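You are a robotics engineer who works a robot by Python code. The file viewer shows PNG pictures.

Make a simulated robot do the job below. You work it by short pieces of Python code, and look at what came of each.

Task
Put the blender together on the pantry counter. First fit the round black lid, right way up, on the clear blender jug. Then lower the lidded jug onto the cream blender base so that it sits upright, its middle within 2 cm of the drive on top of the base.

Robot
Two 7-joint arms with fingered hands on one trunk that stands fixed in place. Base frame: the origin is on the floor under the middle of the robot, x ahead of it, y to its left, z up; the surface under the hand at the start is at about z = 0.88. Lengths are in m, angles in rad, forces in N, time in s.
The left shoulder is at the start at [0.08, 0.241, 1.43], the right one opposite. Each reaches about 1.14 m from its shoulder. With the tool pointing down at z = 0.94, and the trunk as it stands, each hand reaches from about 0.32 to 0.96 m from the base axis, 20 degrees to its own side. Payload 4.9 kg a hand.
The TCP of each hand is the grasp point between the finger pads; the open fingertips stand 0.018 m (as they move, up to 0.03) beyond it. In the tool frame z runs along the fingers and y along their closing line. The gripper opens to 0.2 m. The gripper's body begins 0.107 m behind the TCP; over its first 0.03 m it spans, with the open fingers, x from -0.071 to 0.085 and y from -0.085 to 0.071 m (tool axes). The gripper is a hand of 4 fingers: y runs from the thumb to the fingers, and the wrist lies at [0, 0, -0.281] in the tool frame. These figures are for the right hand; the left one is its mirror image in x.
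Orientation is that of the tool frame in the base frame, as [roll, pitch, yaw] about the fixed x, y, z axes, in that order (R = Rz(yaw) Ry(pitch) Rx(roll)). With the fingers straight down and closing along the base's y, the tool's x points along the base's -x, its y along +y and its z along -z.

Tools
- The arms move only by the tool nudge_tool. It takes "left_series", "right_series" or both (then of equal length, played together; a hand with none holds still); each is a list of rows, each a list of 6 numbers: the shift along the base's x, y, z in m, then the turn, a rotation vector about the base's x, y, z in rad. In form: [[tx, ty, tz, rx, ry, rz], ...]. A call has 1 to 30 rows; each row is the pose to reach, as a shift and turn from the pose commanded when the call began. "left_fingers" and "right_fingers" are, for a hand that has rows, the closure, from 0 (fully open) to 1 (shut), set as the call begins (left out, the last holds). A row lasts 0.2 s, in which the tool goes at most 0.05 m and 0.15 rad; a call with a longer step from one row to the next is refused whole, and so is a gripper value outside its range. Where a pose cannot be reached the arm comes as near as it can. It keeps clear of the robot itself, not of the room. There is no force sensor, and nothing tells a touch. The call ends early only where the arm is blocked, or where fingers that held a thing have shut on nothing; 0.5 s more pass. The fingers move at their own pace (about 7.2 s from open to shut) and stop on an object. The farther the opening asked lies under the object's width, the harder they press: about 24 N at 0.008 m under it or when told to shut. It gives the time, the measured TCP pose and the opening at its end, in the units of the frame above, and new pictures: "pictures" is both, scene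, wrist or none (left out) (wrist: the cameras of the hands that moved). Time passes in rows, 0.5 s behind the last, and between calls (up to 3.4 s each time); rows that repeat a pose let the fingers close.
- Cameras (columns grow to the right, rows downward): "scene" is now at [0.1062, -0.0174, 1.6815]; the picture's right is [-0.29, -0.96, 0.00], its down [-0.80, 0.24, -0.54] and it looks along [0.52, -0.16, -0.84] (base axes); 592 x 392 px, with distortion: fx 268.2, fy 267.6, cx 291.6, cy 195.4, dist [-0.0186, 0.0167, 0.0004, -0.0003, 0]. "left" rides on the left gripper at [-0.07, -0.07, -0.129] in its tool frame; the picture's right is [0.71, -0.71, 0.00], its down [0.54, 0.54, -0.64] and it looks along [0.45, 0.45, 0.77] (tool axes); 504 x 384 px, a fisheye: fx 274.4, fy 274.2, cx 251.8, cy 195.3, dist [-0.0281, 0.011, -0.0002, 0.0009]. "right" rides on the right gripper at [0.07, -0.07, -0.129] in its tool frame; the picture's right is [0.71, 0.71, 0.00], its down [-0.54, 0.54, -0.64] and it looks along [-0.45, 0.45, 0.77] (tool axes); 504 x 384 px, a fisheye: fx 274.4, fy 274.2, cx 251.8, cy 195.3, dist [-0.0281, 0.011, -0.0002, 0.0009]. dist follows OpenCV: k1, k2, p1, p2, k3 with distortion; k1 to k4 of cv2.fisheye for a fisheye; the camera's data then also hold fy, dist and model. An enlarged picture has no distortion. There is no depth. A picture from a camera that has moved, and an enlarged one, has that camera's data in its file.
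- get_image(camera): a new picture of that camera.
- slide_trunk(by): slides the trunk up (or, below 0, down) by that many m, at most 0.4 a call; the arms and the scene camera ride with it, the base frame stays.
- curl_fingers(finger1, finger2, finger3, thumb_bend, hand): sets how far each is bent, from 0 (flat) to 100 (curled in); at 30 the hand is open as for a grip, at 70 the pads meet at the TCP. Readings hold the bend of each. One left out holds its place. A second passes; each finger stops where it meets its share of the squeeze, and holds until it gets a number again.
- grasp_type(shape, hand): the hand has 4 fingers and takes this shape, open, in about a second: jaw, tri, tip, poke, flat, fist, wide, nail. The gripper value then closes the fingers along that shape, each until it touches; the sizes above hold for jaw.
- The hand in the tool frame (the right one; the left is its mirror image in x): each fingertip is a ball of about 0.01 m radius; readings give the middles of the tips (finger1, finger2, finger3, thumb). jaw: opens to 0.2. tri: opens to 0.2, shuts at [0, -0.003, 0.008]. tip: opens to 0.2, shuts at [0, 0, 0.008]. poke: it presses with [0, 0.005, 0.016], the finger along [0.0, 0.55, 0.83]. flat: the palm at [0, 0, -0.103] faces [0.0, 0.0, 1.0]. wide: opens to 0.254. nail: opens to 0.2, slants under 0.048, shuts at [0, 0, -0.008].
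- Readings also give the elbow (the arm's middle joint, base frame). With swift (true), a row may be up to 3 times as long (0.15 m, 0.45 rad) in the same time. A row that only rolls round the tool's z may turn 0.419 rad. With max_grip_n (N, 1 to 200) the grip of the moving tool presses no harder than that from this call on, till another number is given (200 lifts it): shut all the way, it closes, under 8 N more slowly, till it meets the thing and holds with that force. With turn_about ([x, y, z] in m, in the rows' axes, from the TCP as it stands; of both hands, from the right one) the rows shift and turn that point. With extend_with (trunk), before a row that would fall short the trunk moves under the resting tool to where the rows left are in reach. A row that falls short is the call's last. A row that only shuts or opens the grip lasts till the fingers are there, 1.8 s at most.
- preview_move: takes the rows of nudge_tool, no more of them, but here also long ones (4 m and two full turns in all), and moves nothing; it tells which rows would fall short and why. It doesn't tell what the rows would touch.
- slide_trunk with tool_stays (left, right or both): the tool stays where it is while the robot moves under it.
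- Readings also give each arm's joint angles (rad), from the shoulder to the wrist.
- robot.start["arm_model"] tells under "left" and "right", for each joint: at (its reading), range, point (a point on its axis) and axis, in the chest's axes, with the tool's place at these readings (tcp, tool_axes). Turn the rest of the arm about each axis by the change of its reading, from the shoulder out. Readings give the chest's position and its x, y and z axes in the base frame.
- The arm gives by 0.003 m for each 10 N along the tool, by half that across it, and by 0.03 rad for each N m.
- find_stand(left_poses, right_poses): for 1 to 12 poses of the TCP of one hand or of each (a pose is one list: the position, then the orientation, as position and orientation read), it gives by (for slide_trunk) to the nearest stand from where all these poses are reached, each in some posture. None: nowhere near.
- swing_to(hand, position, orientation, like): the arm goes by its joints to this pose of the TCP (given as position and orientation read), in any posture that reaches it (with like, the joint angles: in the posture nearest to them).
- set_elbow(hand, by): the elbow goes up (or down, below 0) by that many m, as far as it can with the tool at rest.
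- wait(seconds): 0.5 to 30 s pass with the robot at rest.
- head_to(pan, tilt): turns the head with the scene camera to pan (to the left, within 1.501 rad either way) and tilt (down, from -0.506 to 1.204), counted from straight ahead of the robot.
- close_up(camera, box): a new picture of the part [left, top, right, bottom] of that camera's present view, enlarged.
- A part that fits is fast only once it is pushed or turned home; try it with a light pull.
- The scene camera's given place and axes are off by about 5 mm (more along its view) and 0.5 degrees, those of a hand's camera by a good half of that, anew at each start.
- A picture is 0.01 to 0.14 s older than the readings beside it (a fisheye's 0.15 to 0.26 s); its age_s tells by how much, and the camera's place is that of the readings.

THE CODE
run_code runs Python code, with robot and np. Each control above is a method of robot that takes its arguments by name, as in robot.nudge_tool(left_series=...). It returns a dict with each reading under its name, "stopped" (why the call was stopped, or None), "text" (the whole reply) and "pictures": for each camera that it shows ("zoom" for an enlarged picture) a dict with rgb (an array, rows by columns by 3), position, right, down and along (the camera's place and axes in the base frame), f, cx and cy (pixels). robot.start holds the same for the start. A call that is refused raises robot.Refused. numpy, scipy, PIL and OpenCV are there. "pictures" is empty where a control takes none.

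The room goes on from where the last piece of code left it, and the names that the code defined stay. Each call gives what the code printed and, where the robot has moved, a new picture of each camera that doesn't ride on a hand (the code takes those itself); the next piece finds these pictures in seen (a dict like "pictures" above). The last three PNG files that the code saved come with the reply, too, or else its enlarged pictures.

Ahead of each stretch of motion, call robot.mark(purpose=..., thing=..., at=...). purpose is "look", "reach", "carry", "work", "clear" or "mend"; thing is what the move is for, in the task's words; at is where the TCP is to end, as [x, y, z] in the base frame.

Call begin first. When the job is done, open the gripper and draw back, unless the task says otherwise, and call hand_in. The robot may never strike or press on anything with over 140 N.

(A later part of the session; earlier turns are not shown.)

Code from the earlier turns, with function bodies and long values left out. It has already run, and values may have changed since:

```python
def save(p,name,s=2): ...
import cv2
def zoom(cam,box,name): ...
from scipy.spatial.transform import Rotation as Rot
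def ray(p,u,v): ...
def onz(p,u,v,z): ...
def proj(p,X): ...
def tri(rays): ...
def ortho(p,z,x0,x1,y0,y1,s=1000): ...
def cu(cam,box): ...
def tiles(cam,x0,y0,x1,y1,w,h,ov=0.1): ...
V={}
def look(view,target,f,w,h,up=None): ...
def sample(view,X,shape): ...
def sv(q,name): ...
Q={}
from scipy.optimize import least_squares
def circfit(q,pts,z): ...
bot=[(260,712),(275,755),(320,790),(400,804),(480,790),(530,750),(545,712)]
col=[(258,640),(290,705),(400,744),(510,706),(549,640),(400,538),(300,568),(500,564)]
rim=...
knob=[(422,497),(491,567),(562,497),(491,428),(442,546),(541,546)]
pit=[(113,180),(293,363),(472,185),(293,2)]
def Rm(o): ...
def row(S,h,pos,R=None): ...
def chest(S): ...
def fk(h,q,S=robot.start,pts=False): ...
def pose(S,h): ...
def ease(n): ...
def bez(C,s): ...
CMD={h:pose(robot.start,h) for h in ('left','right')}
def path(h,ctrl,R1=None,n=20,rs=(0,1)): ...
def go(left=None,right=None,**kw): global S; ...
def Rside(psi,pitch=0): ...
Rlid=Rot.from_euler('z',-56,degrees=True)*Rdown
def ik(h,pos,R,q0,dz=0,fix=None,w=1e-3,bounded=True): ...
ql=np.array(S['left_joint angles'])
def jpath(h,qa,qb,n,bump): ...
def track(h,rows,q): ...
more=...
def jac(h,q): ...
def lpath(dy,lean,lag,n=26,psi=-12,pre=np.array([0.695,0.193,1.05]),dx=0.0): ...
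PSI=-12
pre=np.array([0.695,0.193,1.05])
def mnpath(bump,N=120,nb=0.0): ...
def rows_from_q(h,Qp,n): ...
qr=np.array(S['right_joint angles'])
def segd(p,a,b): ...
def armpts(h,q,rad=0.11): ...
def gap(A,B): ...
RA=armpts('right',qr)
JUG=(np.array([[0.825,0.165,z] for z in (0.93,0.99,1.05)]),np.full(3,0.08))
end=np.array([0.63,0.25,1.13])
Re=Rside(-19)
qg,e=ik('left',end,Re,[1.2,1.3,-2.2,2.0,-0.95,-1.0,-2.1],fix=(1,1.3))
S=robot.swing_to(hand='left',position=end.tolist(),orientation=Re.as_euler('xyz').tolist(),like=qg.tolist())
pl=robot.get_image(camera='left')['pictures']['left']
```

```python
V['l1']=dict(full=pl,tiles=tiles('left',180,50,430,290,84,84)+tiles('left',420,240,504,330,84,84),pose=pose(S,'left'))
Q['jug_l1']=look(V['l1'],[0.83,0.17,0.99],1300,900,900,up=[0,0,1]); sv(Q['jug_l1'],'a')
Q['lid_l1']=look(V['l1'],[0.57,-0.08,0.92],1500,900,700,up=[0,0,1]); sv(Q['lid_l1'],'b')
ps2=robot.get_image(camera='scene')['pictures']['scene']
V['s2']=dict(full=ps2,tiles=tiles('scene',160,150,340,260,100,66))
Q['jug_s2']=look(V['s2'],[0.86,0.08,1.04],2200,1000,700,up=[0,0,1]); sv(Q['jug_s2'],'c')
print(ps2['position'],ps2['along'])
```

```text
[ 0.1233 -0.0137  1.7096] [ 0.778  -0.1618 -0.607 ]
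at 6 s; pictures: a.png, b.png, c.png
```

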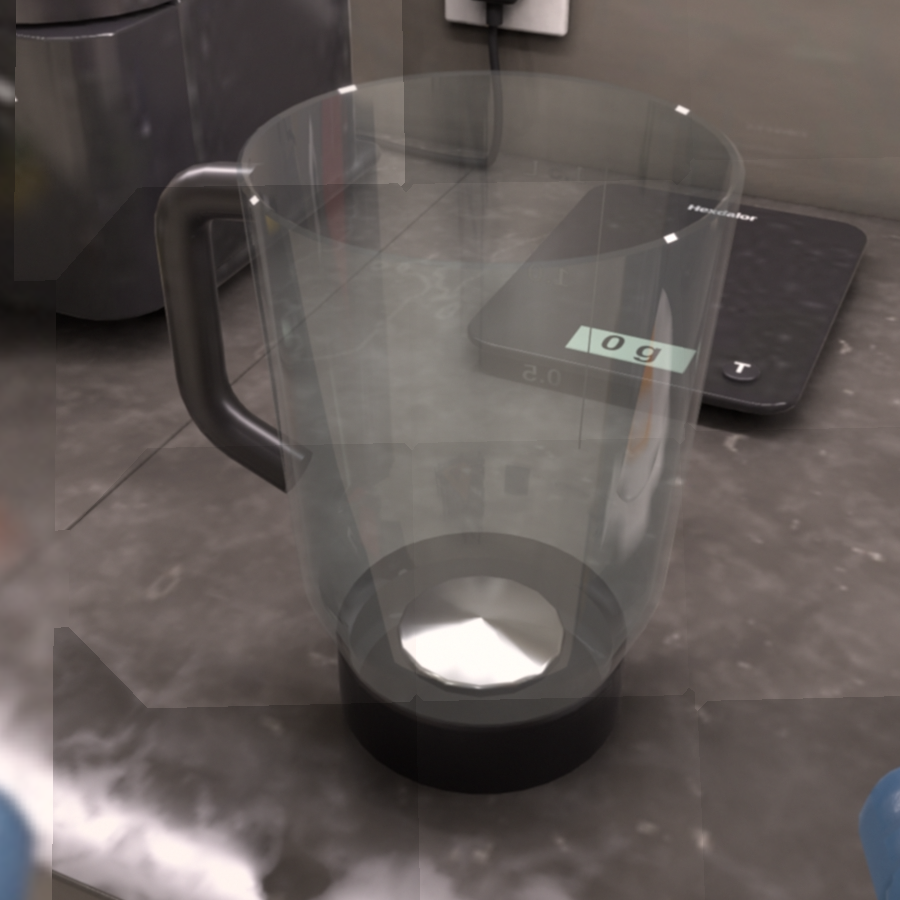

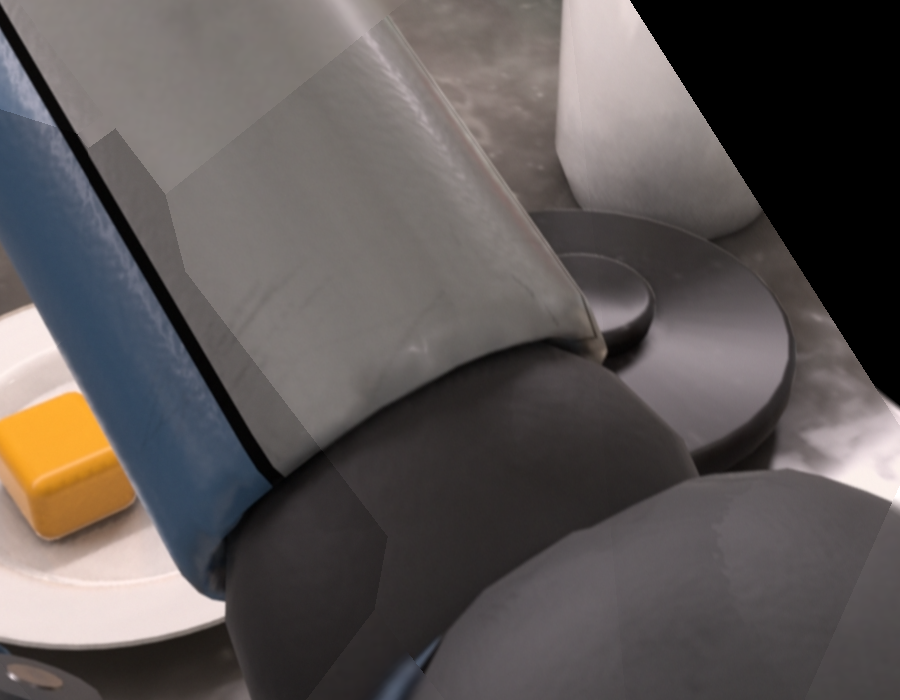

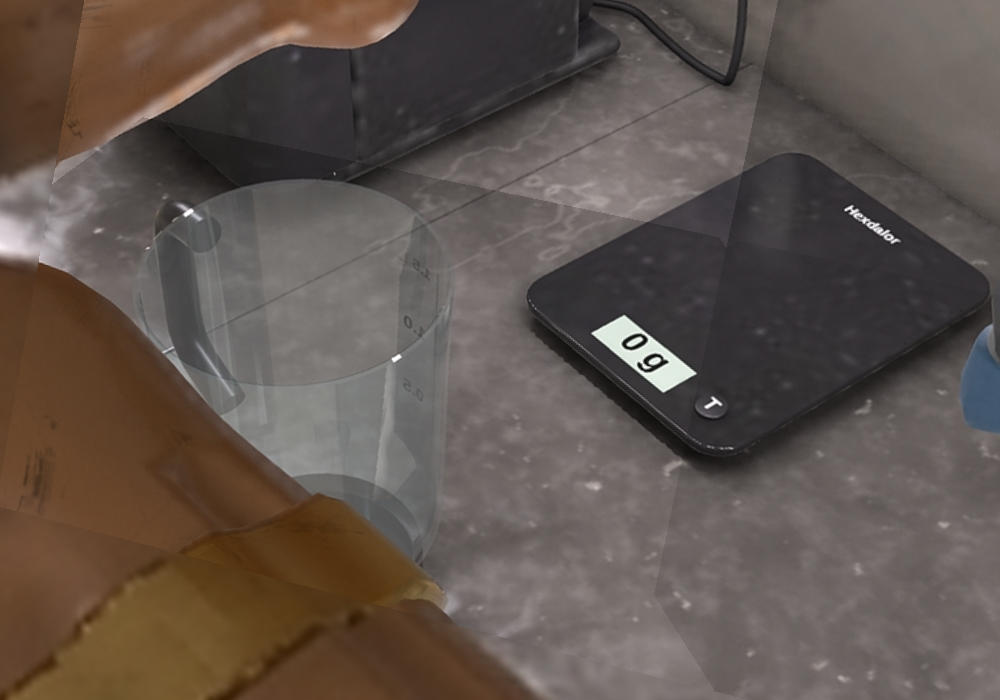

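```python
OBS=[]  # (Qname, kind, name, uv)
def pt(qn,**kw):
    for k,v in kw.items(): OBS.append((qn,'pt',k,np.array([v],float)))
def ci(qn,name,pts): OBS.append((qn,'ci',name,np.array(pts,float)))
CIRC={'jug.bot':(0.88,0.0515),'jug.col':(0.91,0.0515),'jug.rim':(1.086,0.069),'lid.edge':(0.905,0.073),'lid.knob':(0.925,0.024),'pit.rim':(1.02,0.048),'base.drive':(1.045,0.014)}
GRP={'jug':(0.825,0.165),'lid':(0.528,-0.112),'pit':(0.505,-0.24),'base':(0.82,-0.34)}
ci('jug_r0','jug.bot',bot); ci('jug_r0','jug.col',col); ci('jug_r0','jug.rim',rim)
ci('lid_r0','lid.edge',[(281,485),(310,585),(400,665),(480,682),(600,645),(670,565),(690,480),(490,283)]); ci('lid_r0','lid.knob',knob); ci('lid_r0','pit.rim',pit)
ci('jug_l1','jug.rim',[(238,165),(254,203),(350,250),(490,266),(600,257),(672,240),(745,180),(683,107),(490,71),(347,87)])
ci('jug_l1','jug.bot',[(345,718),(380,763),(480,793),(580,765),(617,720)])
ci('jug_l1','jug.col',[(335,628),(380,700),(480,727),(580,700),(628,630),(480,532),(380,557),(580,558)])
ci('jug_s2','jug.rim',[(137,287),(187,211),(305,179),(420,215),(453,280),(398,360),(285,387),(170,351)])
ci('lid_l1','lid.edge',[(570,209),(650,218),(715,241),(775,295),(793,355),(765,410),(700,447)])
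ci('lid_l1','lid.knob',[(575,253),(620,262),(650,287),(653,305),(635,328),(605,336)])
ci('mid_s1','pit.rim',[(643,392),(745,309),(853,404),(752,487)])
ci('base_s1','base.drive',[(715,306),(741,289),(768,306),(742,324)])
ci('base_r0','base.drive',[(646,366),(669,347),(668,386),(652,353),(652,380)])
pt('jug_r0',apex=(401,633),seam=(156,343))
pt('jug_l1',apex=(481,618),T=(741,368),zero=(614,342),Hex=(722,213))
pt('jug_s2',T=(712,404),zero=(634,342),Hex=(873,225))
pt('base_s1',T=(166,428),zero=(86,396),Hex=(253,248))
pt('base_r0',T=(227,347),zero=(183,307),Hex=(359,213))
pt('jug_s0',T=(696,429),zero=(624,374),Hex=(846,274))
pt('mid_s1',spout=(680,313)); pt('lid_r0',spout=(182,354))
def ba(verbose=True,known={}):
    views=sorted({o[0].split('_')[-1] for o in OBS}); cams=sorted({v[0] for v in views})
    pts=sorted({o[2] for o in OBS if o[1]=='pt'}); idx={}; x0=[]
    def add(k,v): idx[k]=slice(len(x0),len(x0)+len(v)); x0.extend(v)
    for c in cams: add('c'+c,[0]*6)
    for v in views: add('v'+v,[0]*6)
    RY=[np.array([ray(Q[o[0]],*uv)[1] for uv in o[3]]) for o in OBS]
    for p in pts:
        rs=[ray(Q[o[0]],*o[3][0]) for o in OBS if o[1]=='pt' and o[2]==p]
        add('p'+p,known[p] if p in known else tri(rs)[0])
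    for g in GRP: add('g'+g,GRP[g])
    for c in CIRC: add('k'+c,CIRC[c])
    x0=np.array(x0,float)
    def cam(x,v):
        p=V[v]['full']; B=np.stack([p['right'],p['down'],p['along']],1); e=x[idx['c'+v[0]]]+(x[idx['v'+v]] if 'v'+v in idx else 0)
        return p['position']+B@e[:3],Rot.from_rotvec(B@e[3:]).as_matrix()
    def f(x,rep=False):
        C={v:cam(x,v) for v in views}; E=[]
        for o,ry in zip(OBS,RY):
            c,R=C[o[0].split('_')[-1]]; d=ry@R.T
            if o[1]=='pt':
                w=x[idx['p'+o[2]]]-c; e=(w/np.linalg.norm(w)-d[0])/0.001
            else:
                g=x[idx['g'+o[2].split('.')[0]]]; z,r=x[idx['k'+o[2]]]
                t=(z-c[2])/d[:,2]; X=c+d*t[:,None]; u=X[:,:2]-g; rr=np.linalg.norm(u,axis=1); u=np.c_[u/rr[:,None],np.zeros(len(u))]
                tg=np.cross([0,0,1],u); nn=np.cross(tg,d); nn/=np.linalg.norm(nn,axis=1)[:,None]
                e=(rr-r)*np.abs((nn*u).sum(1))/t/0.0015
            if rep and np.abs(e).max()>2: print('  res',o[0],o[2],e.round(1))
            E.append(e)
        for c in cams: E.append(x[idx['c'+c]]/(np.array([.004,.004,.007,.007,.007,.007])*(1 if c=='s' else 0.55)))
        for v in views: E.append(x[idx['v'+v]]/np.array([.0005]*3+[.0012]*3))
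        for p in known: 
            if 'p'+p in idx: E.append((x[idx['p'+p]]-known[p])/0.001)
        E.append((x-x0)*0.1)
        return np.concatenate(E)
    r=least_squares(f,x0,loss='soft_l1',f_scale=2,x_scale=0.001); x=r.x; sd=np.sqrt(np.diag(np.linalg.inv(r.jac.T@r.jac)))
    f(x,True)
    if verbose:
        for k,s in idx.items():
            if k[0] in 'cgk' or (k[0]=='p' and not k.startswith('p#')): print(k,x[s],'+-',sd[s])
    return {k:x[s] for k,s in idx.items()},(lambda v:cam(x,v))
SOL,camf=ba()
```

```text
cl [ 0.0006  0.0004 -0.0006  0.0018  0.0004 -0.0013] +- [0.002  0.0018 0.0024 0.0025 0.0026 0.0025]
cr [-0.0006  0.0006  0.0009 -0.0037  0.0011 -0.0019] +- [0.002  0.0018 0.0026 0.0029 0.0028 0.0025]
cs [-0.001   0.0011 -0.004  -0.0118  0.0082  0.0062] +- [0.0028 0.0029 0.0035 0.003  0.0032 0.003 ]
pHex [ 1.1105 -0.1088  0.9098] +- [0.0051 0.0029 0.0042]
pT [ 0.9509 -0.0243  0.9114] +- [0.0039 0.0024 0.0038]
papex [0.8212 0.1606 0.9225] +- [0.0032 0.0021 0.0037]
pseam [ 0.4818 -0.2715  1.4452] +- [0.0085 0.0129 0.0106]
pspout [ 0.5598 -0.2267  1.011 ] +- [0.0023 0.0024 0.0041]
pzero [0.9943 0.0204 0.9114] +- [0.0042 0.0024 0.0039]
gjug [0.8215 0.1606] +- [0.003  0.0021]
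glid [ 0.5302 -0.1116] +- [0.0022 0.0021]
gpit [ 0.5066 -0.2407] +- [0.0022 0.0024]
gbase [ 0.8196 -0.3483] +- [0.0058 0.0037]
kjug.bot [0.8906 0.0508] +- [0.0039 0.0006]
kjug.col [0.9213 0.0504] +- [0.0036 0.0004]
kjug.rim [1.0925 0.0686] +- [0.0027 0.0005]
klid.edge [0.9129 0.0717] +- [0.0033 0.0005]
klid.knob [0.9251 0.0242] +- [0.0032 0.0003]
kpit.rim [1.0138 0.0476] +- [0.004  0.0005]
kbase.drive [1.0369 0.0151] +- [0.0065 0.0007]
at 6 s; pictures: none, as the robot has not moved
```

```python
OBS[:]=[o for o in OBS if o[2]!='seam']
Rr=path('right',[[0.530,-0.112,1.23],[0.530,-0.112,1.04]],Rlid,n=21)
r=robot.preview_move(right_series=Rr.tolist()+[row(S,'right',[0.53,-0.112,0.93],Rlid),row(S,'right',[0.55,-0.1,1.1],Rlid),row(S,'right',[0.8215,0.1606,1.17],Rlid),row(S,'right',[0.8215,0.1606,1.11],Rlid)]); print(r['text'])
if 'every row is in reach' in r['text']:
    robot.mark(purpose="reach",thing="round black lid",at=[0.530,-0.112,0.935])
    go(right=Rr,right_fingers=0.62,pictures='wrist')
    pr=robot.get_image(camera='right')['pictures']['right']; save(pr,'right.png')
```

```text
right max step 0.0215 0.07
every row is in reach
right fingertips at the last pose, as now bent (base frame): [[0.759, 0.25, 1.102], [0.91, 0.22, 1.103], [0.881, 0.069, 1.103], [0.729, 0.098, 1.102]]
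right cmd [ 0.53  -0.112  1.04 ] err [-0.0011 -0.002  -0.0001] [-0.0031  0.0046  0.0018]
stopped None
t: 11.7
left_position: [0.6308, 0.249, 1.1303]
left_orientation: [-1.568, 0.78, -1.904]
left_grip_width: 0.2001
left_shape: jaw
left_bend: [30.0, 30.0, 30.0, 30.0]
left_fingertips: [[-0.1099, -0.0003, 0.0078], [-0.0006, 0.1105, 0.0079], [0.1099, 0.0, 0.0086], [-0.0005, -0.1099, 0.0083]]
left_joint angles: [1.478, 1.306, -2.327, 2.316, -1.077, -0.785, -1.899]
left_elbow: [0.1489, 0.6606, 1.2867]
right_position: [0.5289, -0.114, 1.0399]
right_orientation: [-3.136, 0.0, 2.166]
right_grip_width: 0.0756
right_shape: jaw
right_bend: [55.0, 55.0, 55.0, 55.0]
right_fingertips: [[0.0487, 0.0002, 0.0082], [0.0006, 0.0483, 0.0088], [-0.048, 0.0002, 0.0077], [0.0001, -0.048, 0.0079]]
right_joint angles: [-1.306, 1.45, 1.766, 2.171, 1.782, 1.48, 1.66]
right_elbow: [0.235, 0.1779, 1.3677]
right joints allow a turn about the tool's z of: [1.396, -4.887]
trunk travel left (down, up): [-0.448, 0.392]
chest position: [0.0043, 0.0045, 1.4296]
chest axes: [[1.0, 0.0, -0.003], [0.0, 1.0, -0.0029], [0.003, 0.0029, 1.0]]
head pan, tilt: [-0.202, 0.649]
at 12 s; pictures: scene, right.png
```

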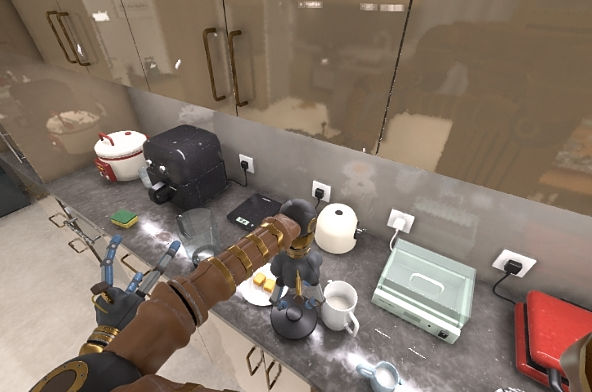

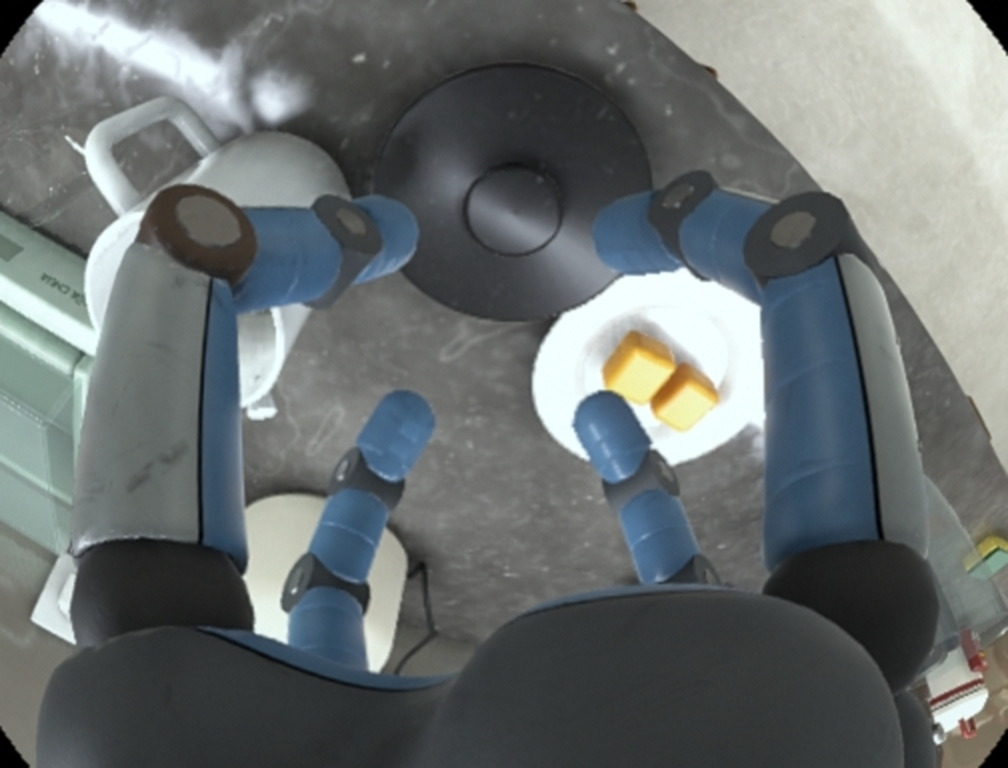

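```python
V['r1']=dict(full=pr,tiles=tiles('right',110,20,380,270,84,84),pose=pose(S,'right'),tips=np.array(S['right_fingertips']))
ps3=robot.get_image(camera='scene')['pictures']['scene']
V['s3']=dict(full=ps3,tiles=tiles('scene',220,180,400,350,90,60))
Q['lid_r1']=look(V['r1'],[0.53,-0.112,0.92],1300,900,900); sv(Q['lid_r1'],'a')
Q['lid_s3']=look(V['s3'],[0.53,-0.14,0.94],2600,1000,800,up=[0,0,1]); sv(Q['lid_s3'],'b')
Q['base_s3']=look(V['s3'],[0.82,-0.35,0.98],3000,900,800,up=[0,0,1]); sv(Q['base_s3'],'c')
```

```text
at 12 s; pictures: a.png, b.png, c.png
```

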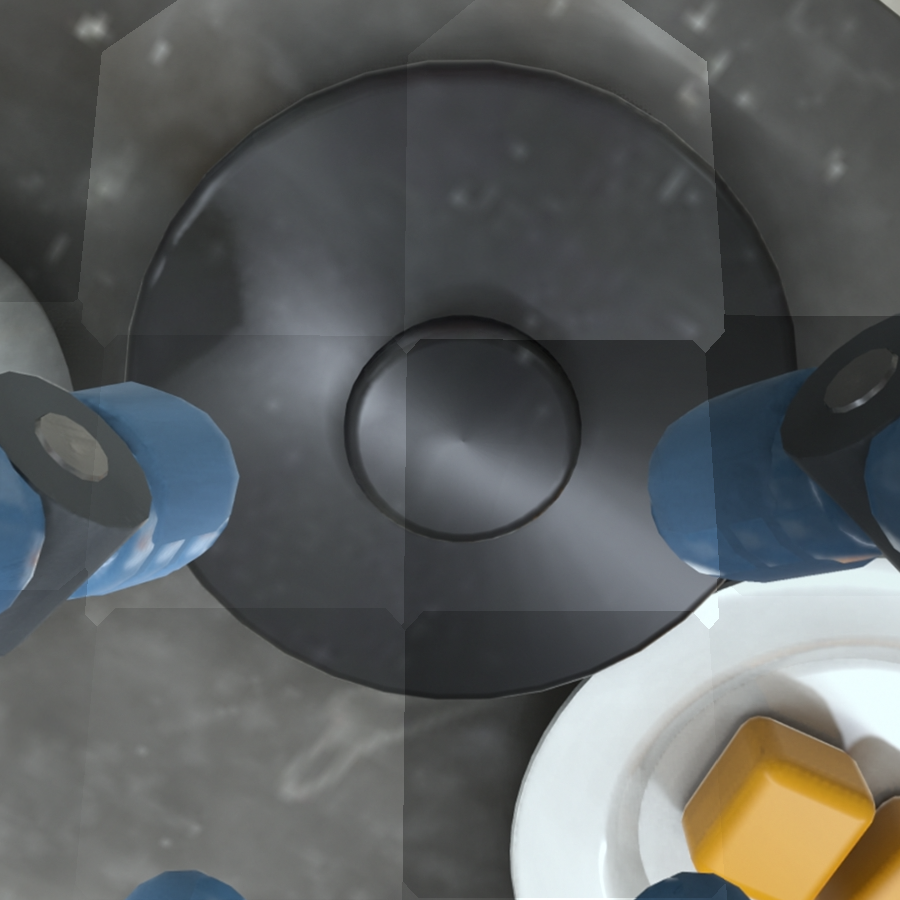

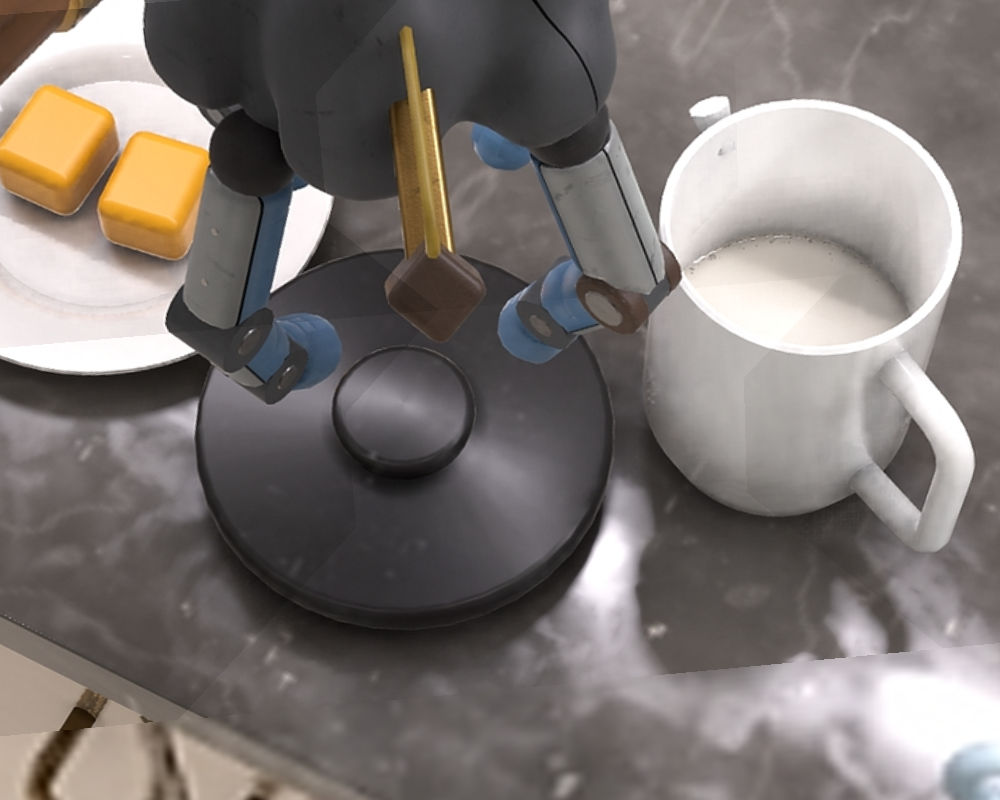

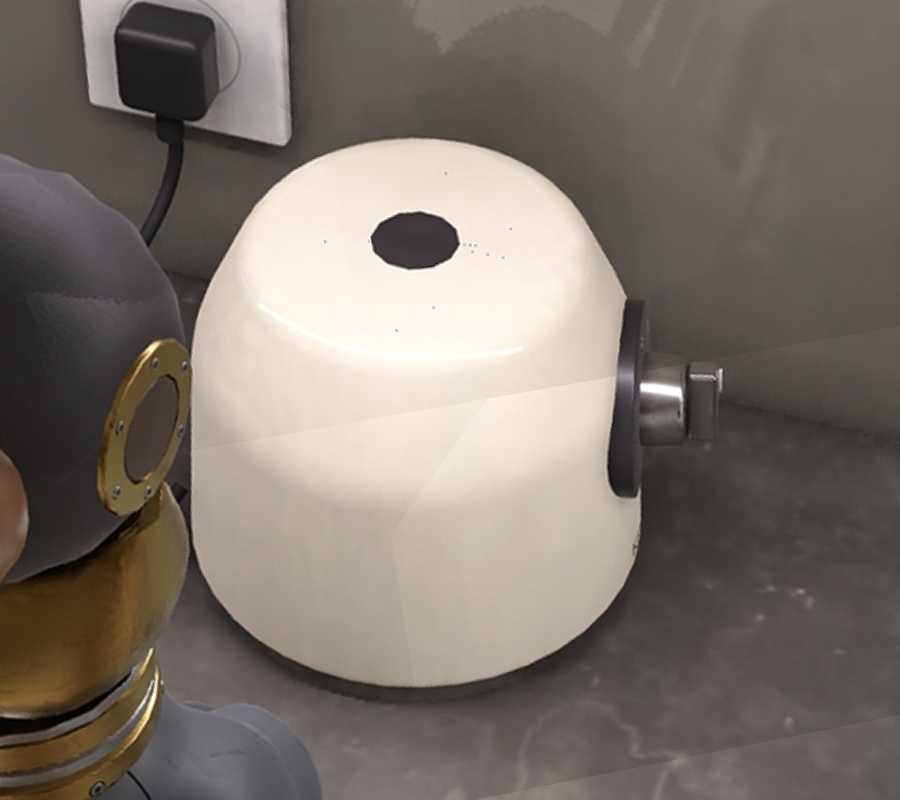

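```python
ci('lid_r1','lid.edge',[(127,375),(160,240),(250,131),(350,76),(460,60),(590,84),(690,150),(770,255),(797,360),(190,568),(270,642),(370,689),(465,699),(580,681)])
ci('lid_r1','lid.knob',[(344,430),(463,315),(582,430),(463,542),(380,349),(547,349),(380,510),(546,510)])
pt('lid_r1',ktop=(463,440)); pt('lid_s3',ktop=(404,400),spout=(710,106))
ci('lid_s3','lid.edge',[(196,430),(614,425),(385,249),(300,276),(470,256),(585,340),(405,614),(300,590),(510,588)])
ci('lid_s3','lid.knob',[(332,409),(404,346),(477,408),(404,468)])
ci('lid_s3','pit.rim',[(659,222),(803,99),(962,232),(820,355)])
ci('base_s3','base.drive',[(371,240),(415,211),(460,241),(415,270)])
CIRC['base.top']=(1.037,0.06); CIRC['lid.low']=(0.905,0.072); CIRC['base.bot']=(0.89,0.08)
ci('base_s3','base.top',[(415,138),(300,163),(520,162),(260,307),(400,360),(500,352)])
ci('lid_s3','lid.low',[(405,630),(330,618),(500,609),(240,552),(575,543),(203,480)])
ci('base_s3','base.bot',[(280,665),(340,690),(415,699),(500,688),(555,665)])
def corr(q,v):
    c,R=camf(v); q=dict(q); q['position']=c
    for k in ('right','down','along'): q[k]=R@np.array(q[k])
    return q
def cview(v): return dict(full=corr(V[v]['full'],v),tiles=[corr(t,v) for t in V[v]['tiles']])
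def tile_for(view,X):
    best=None
    for i,t in enumerate(view['tiles']):
        u,w=proj(t,X)[0]; H,W=t['rgb'].shape[:2]; m=min(u,W-u,w,H-w)
        if best is None or m>best[0]: best=(m,i)
    return best
def patch(t,X,half,s=0.0006):
    g=np.arange(-half,half+1)*s; A,B=np.meshgrid(g,g)
    uv=proj(t,np.stack([X[0]+A.ravel(),X[1]+B.ravel(),np.full(A.size,X[2])],1)).astype(np.float32).reshape(A.shape+(2,))
    gray=cv2.GaussianBlur(t['rgb'].mean(2).astype(np.float32),(0,0),1.0)
    im=np.log(cv2.remap(gray,uv[...,0],uv[...,1],cv2.INTER_LINEAR,borderMode=cv2.BORDER_REPLICATE)+10)
    return cv2.GaussianBlur(im,(0,0),1.5)-cv2.GaussianBlur(im,(0,0),8)
def automatch(views,z,tag,thr=0.8,maxn=25):
    CV={v:cview(v) for v in views}; found=[]
    for x in np.arange(0.40,1.05,0.022):
        for y in np.arange(-0.4,0.3,0.022):
            if x-y<0.53: continue
            X=np.array([x,y,z]); m,i=tile_for(CV[views[0]],X)
            if m<45: continue
            a=patch(CV[views[0]]['tiles'][i],X,40)[15:-15,15:-15]
            if a.std()>0.06: continue
            ob=[(views[0],i,X)]; sc=0
            for v in views[1:]:
                m,j=tile_for(CV[v],X)
                if m<35: continue
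                r=cv2.matchTemplate(patch(CV[v]['tiles'][j],X,45),a,cv2.TM_CCOEFF_NORMED); _,mx,_,(cx,cy)=cv2.minMaxLoc(r)
                if mx>thr and 0<cx<40 and 0<cy<40:
                    dx=cx-20+0.5*(r[cy,cx-1]-r[cy,cx+1])/(r[cy,cx-1]-2*mx+r[cy,cx+1]); dy=cy-20+0.5*(r[cy-1,cx]-r[cy+1,cx])/(r[cy-1,cx]-2*mx+r[cy+1,cx])
                    ob.append((v,j,X+np.array([dx,dy,0])*0.0006)); sc+=mx
            if len(ob)>1: found.append((sc,ob))
    found.sort(key=lambda a:-a[0]); print('matches',len(found))
    for k,(sc,ob) in enumerate(found[:maxn]):
        for v,j,X in ob:
            Q['t%d_%s'%(j,v)]=V[v]['tiles'][j]; pt('t%d_%s'%(j,v),**{'#%s%d'%(tag,k):proj(CV[v]['tiles'][j],X)[0]})
SOL,camf=ba(False)
automatch(['r1','r0','s3'],0.887,'a'); automatch(['l1','r0','s2'],0.887,'b',maxn=12)
SOL,camf=ba()
G=np.array([v for k,v in SOL.items() if k.startswith('p#')]); print(G[:,2].round(3), np.linalg.lstsq(np.c_[G[:,0]-0.53,G[:,1]+0.11,np.ones(len(G))],G[:,2],rcond=None)[0])
```

```text
matches 30
matches 127
  res lid_l1 lid.edge [-0.9 -0.3  0.5 -0.2  0.3 -0.3 -2. ]
  res t5_s3 #a0 [ 0.2 -3.2  1.6]
  res t5_s3 #a9 [2.  1.5 0.9]
  res t10_r0 #a18 [0.2 3.3 1.8]
cl [-0.0025  0.003  -0.0007  0.0016 -0.0013 -0.0013] +- [0.0017 0.0019 0.0019 0.0023 0.0026 0.0023]
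cr [-0.0007  0.0031  0.0008 -0.0001  0.0005 -0.0006] +- [0.0012 0.0018 0.0019 0.0022 0.0023 0.0023]
cs [-0.0016  0.0011 -0.0058 -0.0127  0.0078  0.0051] +- [0.0023 0.0027 0.0026 0.0025 0.0026 0.0022]
pHex [ 1.1164 -0.1081  0.9039] +- [0.0031 0.0018 0.0035]
pT [ 0.9551 -0.0229  0.9059] +- [0.0022 0.0015 0.0031]
papex [0.824  0.1637 0.9171] +- [0.0019 0.0016 0.003 ]
pktop [ 0.5289 -0.1099  0.9284] +- [0.0032 0.0011 0.0079]
pspout [ 0.56   -0.2265  1.0094] +- [0.0012 0.0011 0.0029]
pzero [0.999  0.0222 0.9057] +- [0.0024 0.0016 0.0032]
gjug [0.8243 0.1636] +- [0.0017 0.0015]
glid [ 0.5303 -0.1102] +- [0.0011 0.001 ]
gpit [ 0.5064 -0.2405] +- [0.0012 0.0011]
gbase [ 0.8232 -0.3492] +- [0.0035 0.0019]
kjug.bot [0.885  0.0513] +- [0.0032 0.0006]
kjug.col [0.916  0.0509] +- [0.003  0.0003]
kjug.rim [1.089  0.0692] +- [0.0025 0.0003]
klid.edge [0.908  0.0722] +- [0.0026 0.0004]
klid.knob [0.9207 0.0246] +- [0.0026 0.0002]
kpit.rim [1.0122 0.0479] +- [0.0028 0.0003]
kbase.drive [1.0327 0.0151] +- [0.0045 0.0005]
kbase.top [1.0307 0.0599] +- [0.0042 0.001 ]
klid.low [0.8948 0.072 ] +- [0.0047 0.0013]
kbase.bot [0.8894 0.0844] +- [0.0131 0.0092]
[0.89  0.884 0.885 0.885 0.885 0.885 0.894 0.885 0.884 0.891 0.896 0.884
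 0.884 0.907 0.885 0.905 0.905 0.886 0.884 0.883 0.884 0.884 0.883 0.888
 0.893 0.885 0.886 0.886 0.885 0.886 0.886 0.885 0.886 0.885 0.885 0.886
 0.886] [-0.0253  0.0243  0.8957]
at 12 s; pictures: none, as the robot has not moved
```

```python
bad={k[1:] for k,v in SOL.items() if k.startswith('p#') and v[2]>0.8875}
OBS[:]=[o for o in OBS if o[2] not in bad]
SOL,camf=ba()
def sph(q,im,c,r,col=(255,0,0)):
    d=c-q['position']; D=np.linalg.norm(d); d/=D; a=np.cross(d,[0.3,0.2,1]); a/=np.linalg.norm(a); b=np.cross(d,a); t=np.linspace(0,2*np.pi,60); s=r/D
    uv=proj(q,q['position']+np.sqrt(1-s*s)*d+s*(np.cos(t)[:,None]*a+np.sin(t)[:,None]*b)); cv2.polylines(im,[np.round(uv*8).astype(np.int32)],True,col,1,cv2.LINE_AA,3)
def ring(q,im,c,r,col=(0,255,0),R=np.eye(3),dots=True):
    t=np.linspace(0,2*np.pi,72,endpoint=False); uv=proj(q,np.array(c)+r*np.c_[np.cos(t),np.sin(t),0*t]@R.T)
    for u in uv: cv2.circle(im,tuple(int(a) for a in np.round(u*8)),8,col,-1,cv2.LINE_AA,3)
p,R=V['r1']['pose']; cvw=cview('r1')
q=look(cvw,p+[0,0,-0.008],1400,1000,900); im=q['rgb'].copy()
for t in V['r1']['tips']: sph(q,im,p+R.apply(t),0.01)
sv(im,'a')
def orth(view,c,half,s):
    g=np.arange(-half,half)*s; A,B=np.meshgrid(g,g)
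    return sample(view,np.stack([c[0]-B.ravel(),c[1]-A.ravel(),np.full(A.size,c[2])],1),A.shape)
def hp(im):
    g=np.log(im.mean(2).astype(np.float32)+10); return np.clip(128+(cv2.GaussianBlur(g,(0,0),2)-cv2.GaussianBlur(g,(0,0),12))*1200,0,255).astype(np.uint8)
OA,OB=[hp(orth(cview(v),[*SOL['glid'],0.910],300,0.00025)) for v in ('r1','r0')]
sv(np.hstack([OA,OB]),'b')
for y in range(60,540,30):
    for x in range(60,540,30):
        rr=np.hypot(x-300,y-300)*0.00025
        if not 0.034<rr<0.06: continue
        r=cv2.matchTemplate(OB[y-45:y+45,x-45:x+45],OA[y-30:y+30,x-30:x+30],cv2.TM_CCOEFF_NORMED); _,mx,_,(cx,cy)=cv2.minMaxLoc(r)
        if mx>0.75:
            W=lambda x,y:np.array([SOL['glid'][0]-(y-300)*0.00025,SOL['glid'][1]-(x-300)*0.00025,0.91]); un=lambda a:a/np.linalg.norm(a)
            X,e=tri([(camf('r1')[0],un(W(x,y)-camf('r1')[0])),(camf('r0')[0],un(W(x+cx-15,y+cy-15)-camf('r0')[0]))]); print(round(rr,3),X[2].round(4),round(e[0],4),round(mx,2))
q=look(cview('l1'),[0.52,-0.11,0.91],3000,800,700,up=[0,0,1]); im=np.clip(255*(q['rgb']/255.)**0.55,0,255).astype(np.uint8)
for k in ('edge','knob','low'): ring(q,im,[*SOL['glid'],SOL['klid.'+k][0]],SOL['klid.'+k][1])
sv(im,'c')
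```

```text
res lid_l1 lid.edge [-1.  -0.3  0.5 -0.2  0.3 -0.3 -2.1]
cl [-0.0027  0.0031 -0.0006  0.0016 -0.0012 -0.0012] +- [0.0018 0.0019 0.0019 0.0023 0.0026 0.0023]
cr [-0.001   0.0031  0.0007  0.0002  0.0008 -0.0008] +- [0.0012 0.0018 0.0019 0.0022 0.0023 0.0023]
cs [-0.0017  0.001  -0.0059 -0.0128  0.0081  0.0054] +- [0.0023 0.0027 0.0027 0.0026 0.0026 0.0022]
pHex [ 1.1169 -0.1083  0.9035] +- [0.0031 0.0018 0.0035]
pT [ 0.9555 -0.0231  0.9055] +- [0.0022 0.0015 0.0032]
papex [0.8244 0.1637 0.9167] +- [0.0019 0.0016 0.0031]
pktop [ 0.5293 -0.1101  0.9271] +- [0.0033 0.0011 0.008 ]
pspout [ 0.5602 -0.2267  1.0088] +- [0.0012 0.0011 0.0029]
pzero [0.9994 0.022  0.9053] +- [0.0025 0.0016 0.0033]
gjug [0.8247 0.1636] +- [0.0017 0.0015]
glid [ 0.5303 -0.1103] +- [0.0011 0.001 ]
gpit [ 0.5065 -0.2407] +- [0.0012 0.0011]
gbase [ 0.8239 -0.3497] +- [0.0036 0.0019]
kjug.bot [0.8845 0.0514] +- [0.0032 0.0006]
kjug.col [0.9156 0.051 ] +- [0.003  0.0003]
kjug.rim [1.0887 0.0693] +- [0.0025 0.0003]
klid.edge [0.9076 0.0723] +- [0.0026 0.0004]
klid.knob [0.9203 0.0247] +- [0.0026 0.0002]
kpit.rim [1.0116 0.0479] +- [0.0029 0.0003]
kbase.drive [1.032  0.0152] +- [0.0045 0.0005]
kbase.top [1.0298 0.06  ] +- [0.0042 0.001 ]
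klid.low [0.8943 0.0721] +- [0.0048 0.0013]
kbase.bot [0.8883 0.0845] +- [0.0132 0.0093]
0.038 0.9089 0.0023 0.78
0.054 0.9105 0.0001 0.9
0.048 0.9105 0.0001 0.88
0.042 0.91 0.0 0.93
0.059 0.9106 0.0001 0.97
0.053 0.9106 0.0001 0.91
0.038 0.9098 0.0002 0.88
0.047 0.9098 0.0002 0.96
0.046 0.9098 0.0002 0.96
0.057 0.9098 0.0002 0.88
0.055 0.9097 0.0002 0.98
0.053 0.9097 0.0002 0.91
at 12 s; pictures: a.png, b.png, c.png
```

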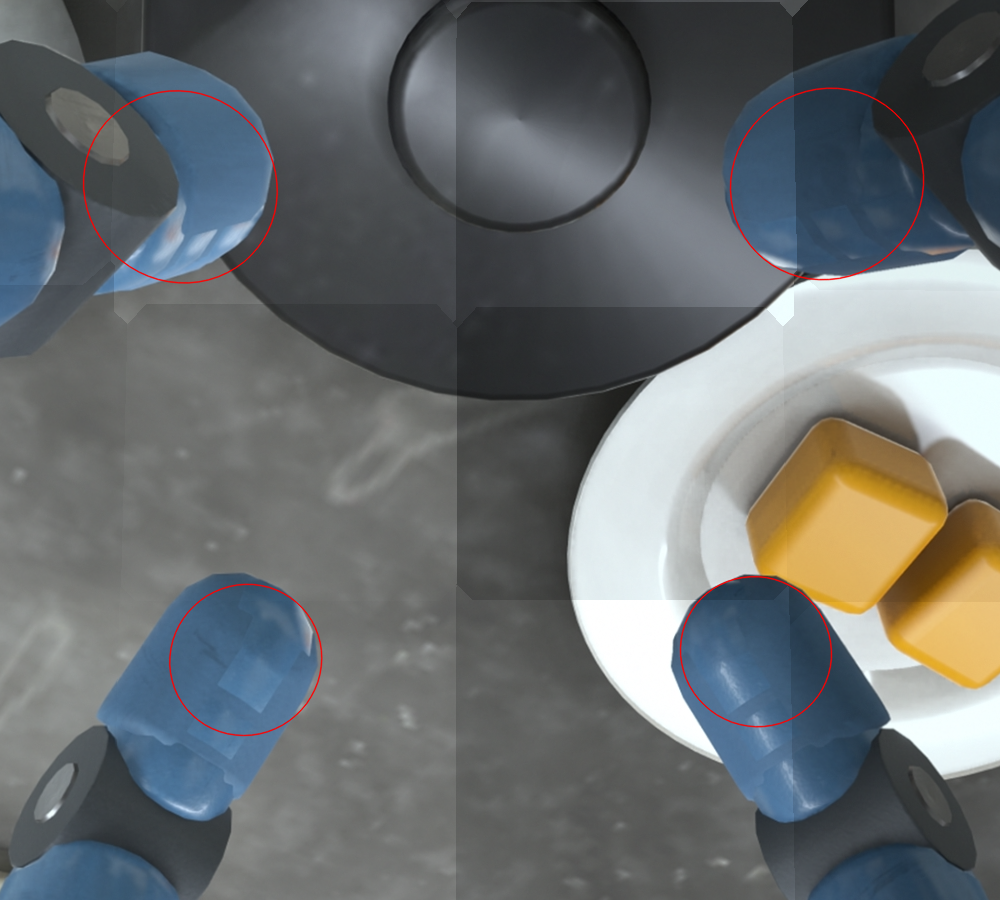

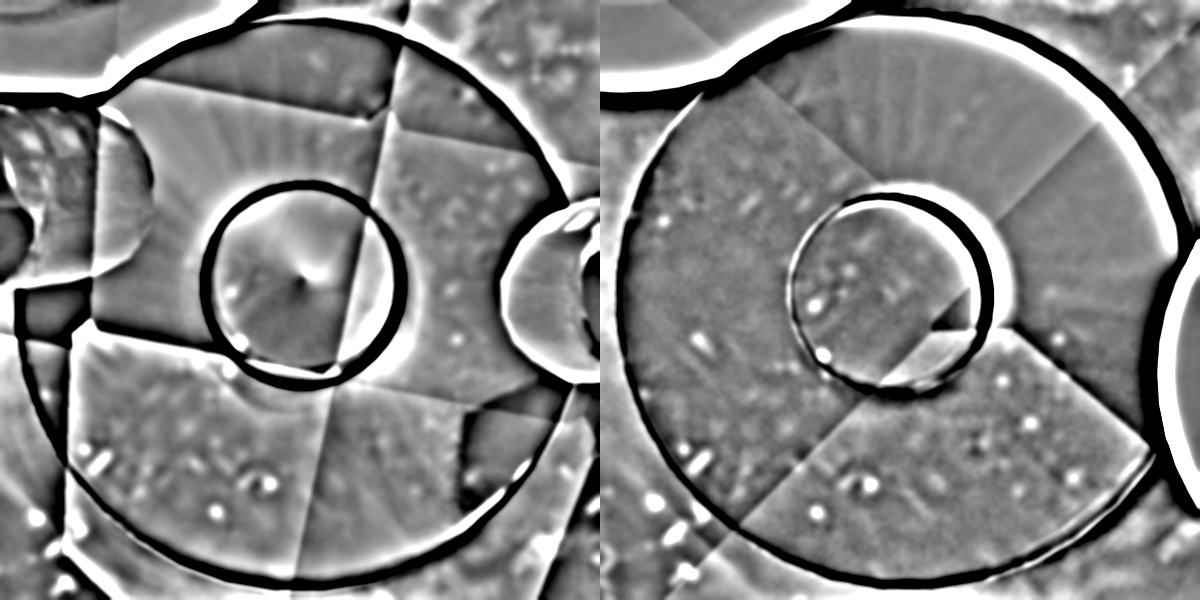

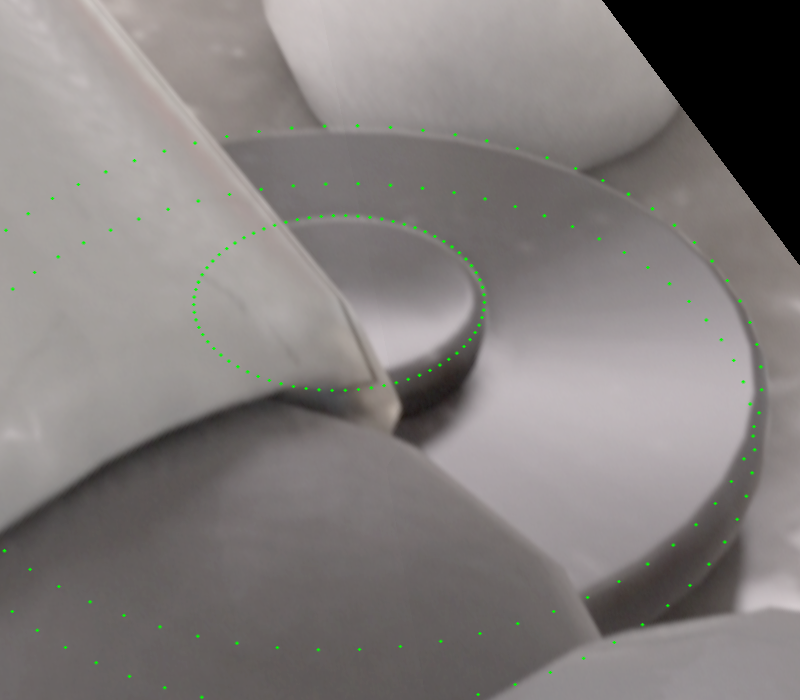

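```python
def aim(h,pos,R=None):
    "commanded pose that brings the measured pose to pos,R"
    p,Rn=pose(S,h); pc=CMD[h][0]+(np.array(pos)-p)
    return pc,(CMD[h][1] if R is None else R*Rn.inv()*CMD[h][1])
pc,Rc=aim('right',[0.5297,-0.1102,0.927],Rlid)
robot.mark(purpose="reach",thing="round black lid",at=[0.5297,-0.1102,0.927])
go(right=path('right',[[pc[0],pc[1],0.98],pc],Rc,n=9),right_fingers=0.68)
p,_=pose(S,'right')
if not S['stopped'] and np.linalg.norm(p-[0.5297,-0.1102,0.927])<0.004:
    go(right=np.zeros((2,6)),right_fingers=1.0)
pr=robot.get_image(camera='right')['pictures']['right']; save(pr,'right.png')
sv(cu('right',[170,80,340,250]),'a'); sv(cu('left',[430,230,504,330]),'b')
```

```text
right max step 0.0188 0.001
right cmd [ 0.5308 -0.1082  0.9271] err [-0.0015 -0.0022  0.0001] [0.0005 0.0028 0.0016]
stopped None
t: 13.8
left_position: [0.6308, 0.249, 1.1303]
left_orientation: [-1.569, 0.779, -1.904]
left_grip_width: 0.2001
left_shape: jaw
left_bend: [30.0, 30.0, 30.0, 30.0]
left_fingertips: [[-0.1099, -0.0003, 0.0078], [-0.0006, 0.1105, 0.0079], [0.1099, 0.0, 0.0086], [-0.0005, -0.1099, 0.0083]]
left_joint angles: [1.478, 1.306, -2.327, 2.316, -1.075, -0.785, -1.899]
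left_elbow: [0.1496, 0.6582, 1.2824]
right_position: [0.5293, -0.1104, 0.9272]
right_orientation: [3.138, -0.002, 2.164]
right_grip_width: 0.0646
right_shape: jaw
right_bend: [57.0, 57.0, 57.0, 57.0]
right_fingertips: [[0.0421, 0.0005, 0.0074], [-0.0002, 0.0425, 0.0073], [-0.0413, -0.0001, 0.0073], [-0.0001, -0.0415, 0.0078]]
right_joint angles: [-1.3, 1.328, 1.95, 2.066, 1.979, 1.368, 1.691]
right_elbow: [0.2317, 0.1644, 1.309]
right joints allow a turn about the tool's z of: [1.396, -5.061]
trunk travel left (down, up): [-0.448, 0.392]
chest position: [0.0043, 0.0044, 1.4295]
chest axes: [[1.0, 0.0, -0.003], [0.0, 1.0, -0.0028], [0.003, 0.0028, 1.0]]
head pan, tilt: [-0.202, 0.649]
right cmd [ 0.5308 -0.1082  0.9271] err [-0.0015 -0.0022  0.0001] [0.0008 0.0006 0.0016]
stopped None
t: 15.4
left_position: [0.6308, 0.249, 1.1303]
left_orientation: [-1.567, 0.781, -1.905]
left_grip_width: 0.2001
left_shape: jaw
left_bend: [30.0, 30.0, 30.0, 30.0]
left_fingertips: [[-0.1099, -0.0003, 0.0078], [-0.0006, 0.1105, 0.0079], [0.1099, 0.0, 0.0086], [-0.0005, -0.1099, 0.0083]]
left_joint angles: [1.478, 1.306, -2.327, 2.316, -1.077, -0.785, -1.899]
left_elbow: [0.1496, 0.6582, 1.2824]
right_position: [0.5293, -0.1104, 0.9272]
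right_orientation: [3.136, -0.001, 2.164]
right_grip_width: 0.0462
right_shape: jaw
right_bend: [62.0, 61.0, 61.0, 61.0]
right_fingertips: [[0.0307, -0.0004, 0.0068], [0.0013, 0.0329, 0.0078], [-0.0332, -0.0002, 0.0074], [-0.0005, -0.0301, 0.0078]]
right_joint angles: [-1.3, 1.328, 1.95, 2.068, 1.981, 1.368, 1.691]
right_elbow: [0.2317, 0.1644, 1.309]
right joints allow a turn about the tool's z of: [1.396, -5.061]
trunk travel left (down, up): [-0.448, 0.392]
chest position: [0.0043, 0.0044, 1.4295]
chest axes: [[1.0, 0.0, -0.003], [0.0, 1.0, -0.0028], [0.003, 0.0028, 1.0]]
head pan, tilt: [-0.202, 0.649]
at 15 s; pictures: scene, right.png, a.png, b.png
```

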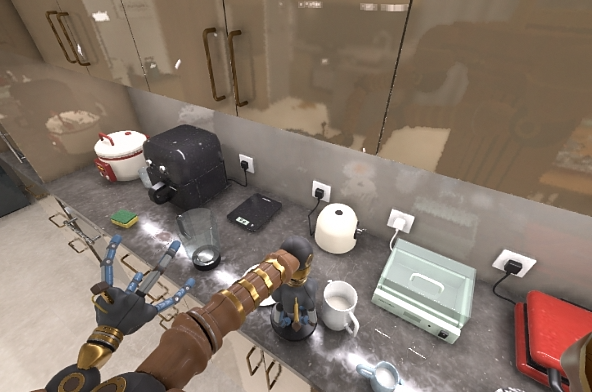

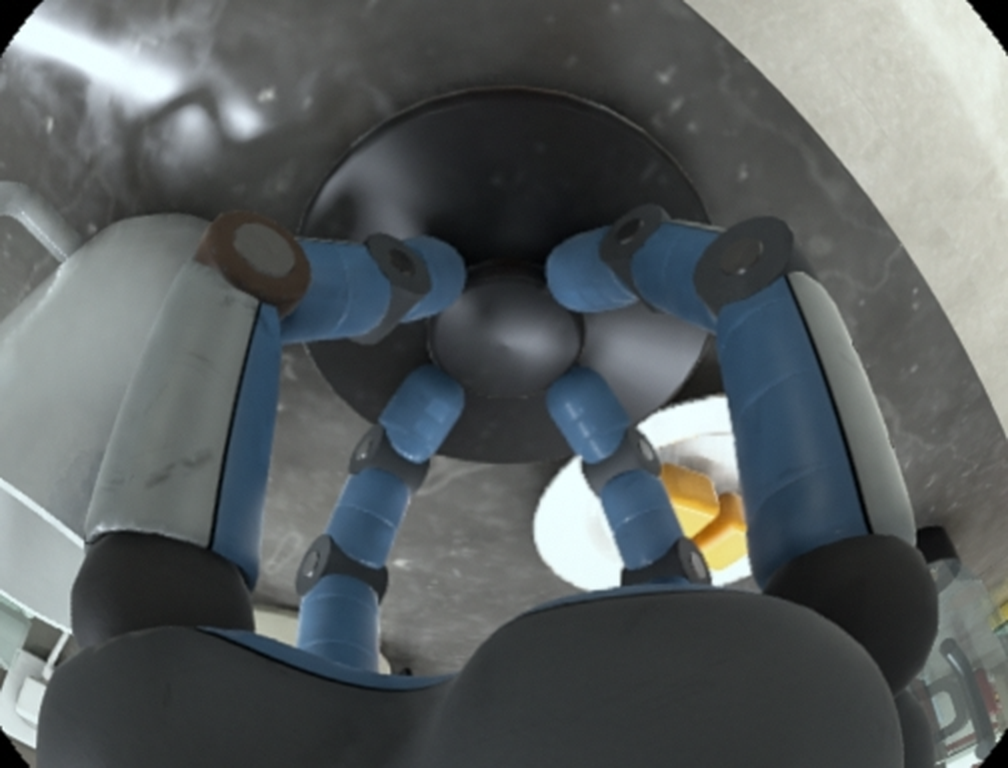

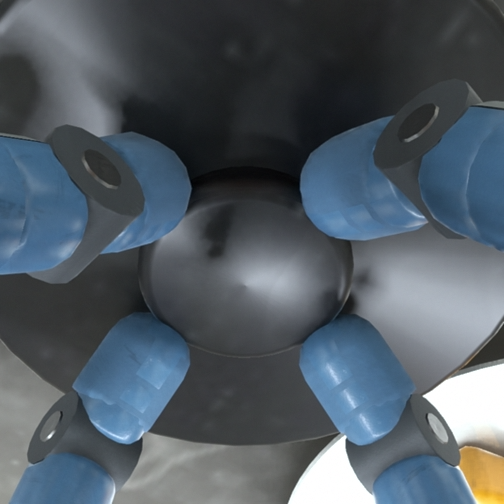

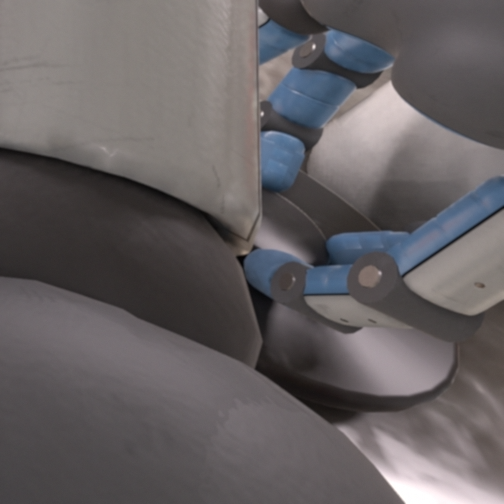

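```python
V['r2']=dict(full=pr,tiles=tiles('right',135,30,375,245,84,84),pose=pose(S,'right'),tips=np.array(S['right_fingertips']))
ps4=robot.get_image(camera='scene')['pictures']['scene']
V['s4']=dict(full=ps4,tiles=[cu('scene',[145,200,260,276])])
J=np.array([0.8245,0.1636])
pc,_=aim('right',[*J,1.16])
p0=CMD['right'][0]
Rr=path('right',[p0+[0,0.003,0.06],p0+[-0.01,0.02,0.26],[0.66,-0.07,1.25],pc+[0.0,-0.02,0.05],pc],None,n=24)
print((Rr[:,:3]+p0)[::2].round(3))
r=robot.preview_move(right_series=Rr.tolist()); print(r['text'])
if 'every row is in reach' in r['text']:
    robot.mark(purpose="carry",thing="round black lid",at=[*J,1.12])
    go(right=Rr)
    pr=robot.get_image(camera='right')['pictures']['right']; save(pr,'right.png')
    pl=robot.get_image(camera='left')['pictures']['left']; save(pl,'left.png')
```

```text
right max step 0.0427 0.0
[[ 0.531 -0.108  0.929]
 [ 0.531 -0.107  0.942]
 [ 0.532 -0.105  0.975]
 [ 0.538 -0.099  1.027]
 [ 0.558 -0.086  1.089]
 [ 0.597 -0.06   1.147]
 [ 0.653 -0.019  1.187]
 [ 0.717  0.036  1.203]
 [ 0.772  0.092  1.2  ]
 [ 0.808  0.135  1.185]
 [ 0.823  0.158  1.17 ]
 [ 0.826  0.165  1.161]]
every row is in reach
right fingertips at the last pose, as now bent (base frame): [[0.807, 0.19, 1.153], [0.851, 0.183, 1.152], [0.843, 0.137, 1.153], [0.799, 0.147, 1.153]]
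right cmd [0.826  0.1658 1.1599] err [-0.001  -0.0013  0.    ] [0.0017 0.0011 0.0016]
stopped None
t: 21.0
left_position: [0.6309, 0.249, 1.1302]
left_orientation: [-1.567, 0.781, -1.905]
left_grip_width: 0.2001
left_shape: jaw
left_bend: [30.0, 30.0, 30.0, 30.0]
left_fingertips: [[-0.1099, -0.0003, 0.0078], [-0.0006, 0.1105, 0.0079], [0.1099, 0.0, 0.0086], [-0.0005, -0.1099, 0.0083]]
left_joint angles: [1.48, 1.306, -2.328, 2.318, -1.08, -0.785, -1.901]
left_elbow: [0.1498, 0.6613, 1.2859]
right_position: [0.825, 0.1645, 1.1599]
right_orientation: [3.136, -0.002, 2.164]
right_grip_width: 0.0462
right_shape: jaw
right_bend: [62.0, 61.0, 61.0, 61.0]
right_fingertips: [[0.0312, -0.0004, 0.0069], [0.0013, 0.0329, 0.0078], [-0.0322, -0.0004, 0.0073], [-0.0005, -0.0301, 0.0078]]
right_joint angles: [-0.82, 1.59, 1.58, 0.675, 1.557, 1.573, 2.693]
right_elbow: [0.415, 0.059, 1.4416]
right joints allow a turn about the tool's z of: [0.175, -5.585]
trunk travel left (down, up): [-0.448, 0.392]
chest position: [0.0065, 0.0045, 1.431]
chest axes: [[1.0, 0.0, -0.0042], [0.0, 1.0, -0.0031], [0.0042, 0.0031, 1.0]]
head pan, tilt: [-0.202, 0.649]
at 21 s; pictures: scene, right.png, left.png
```

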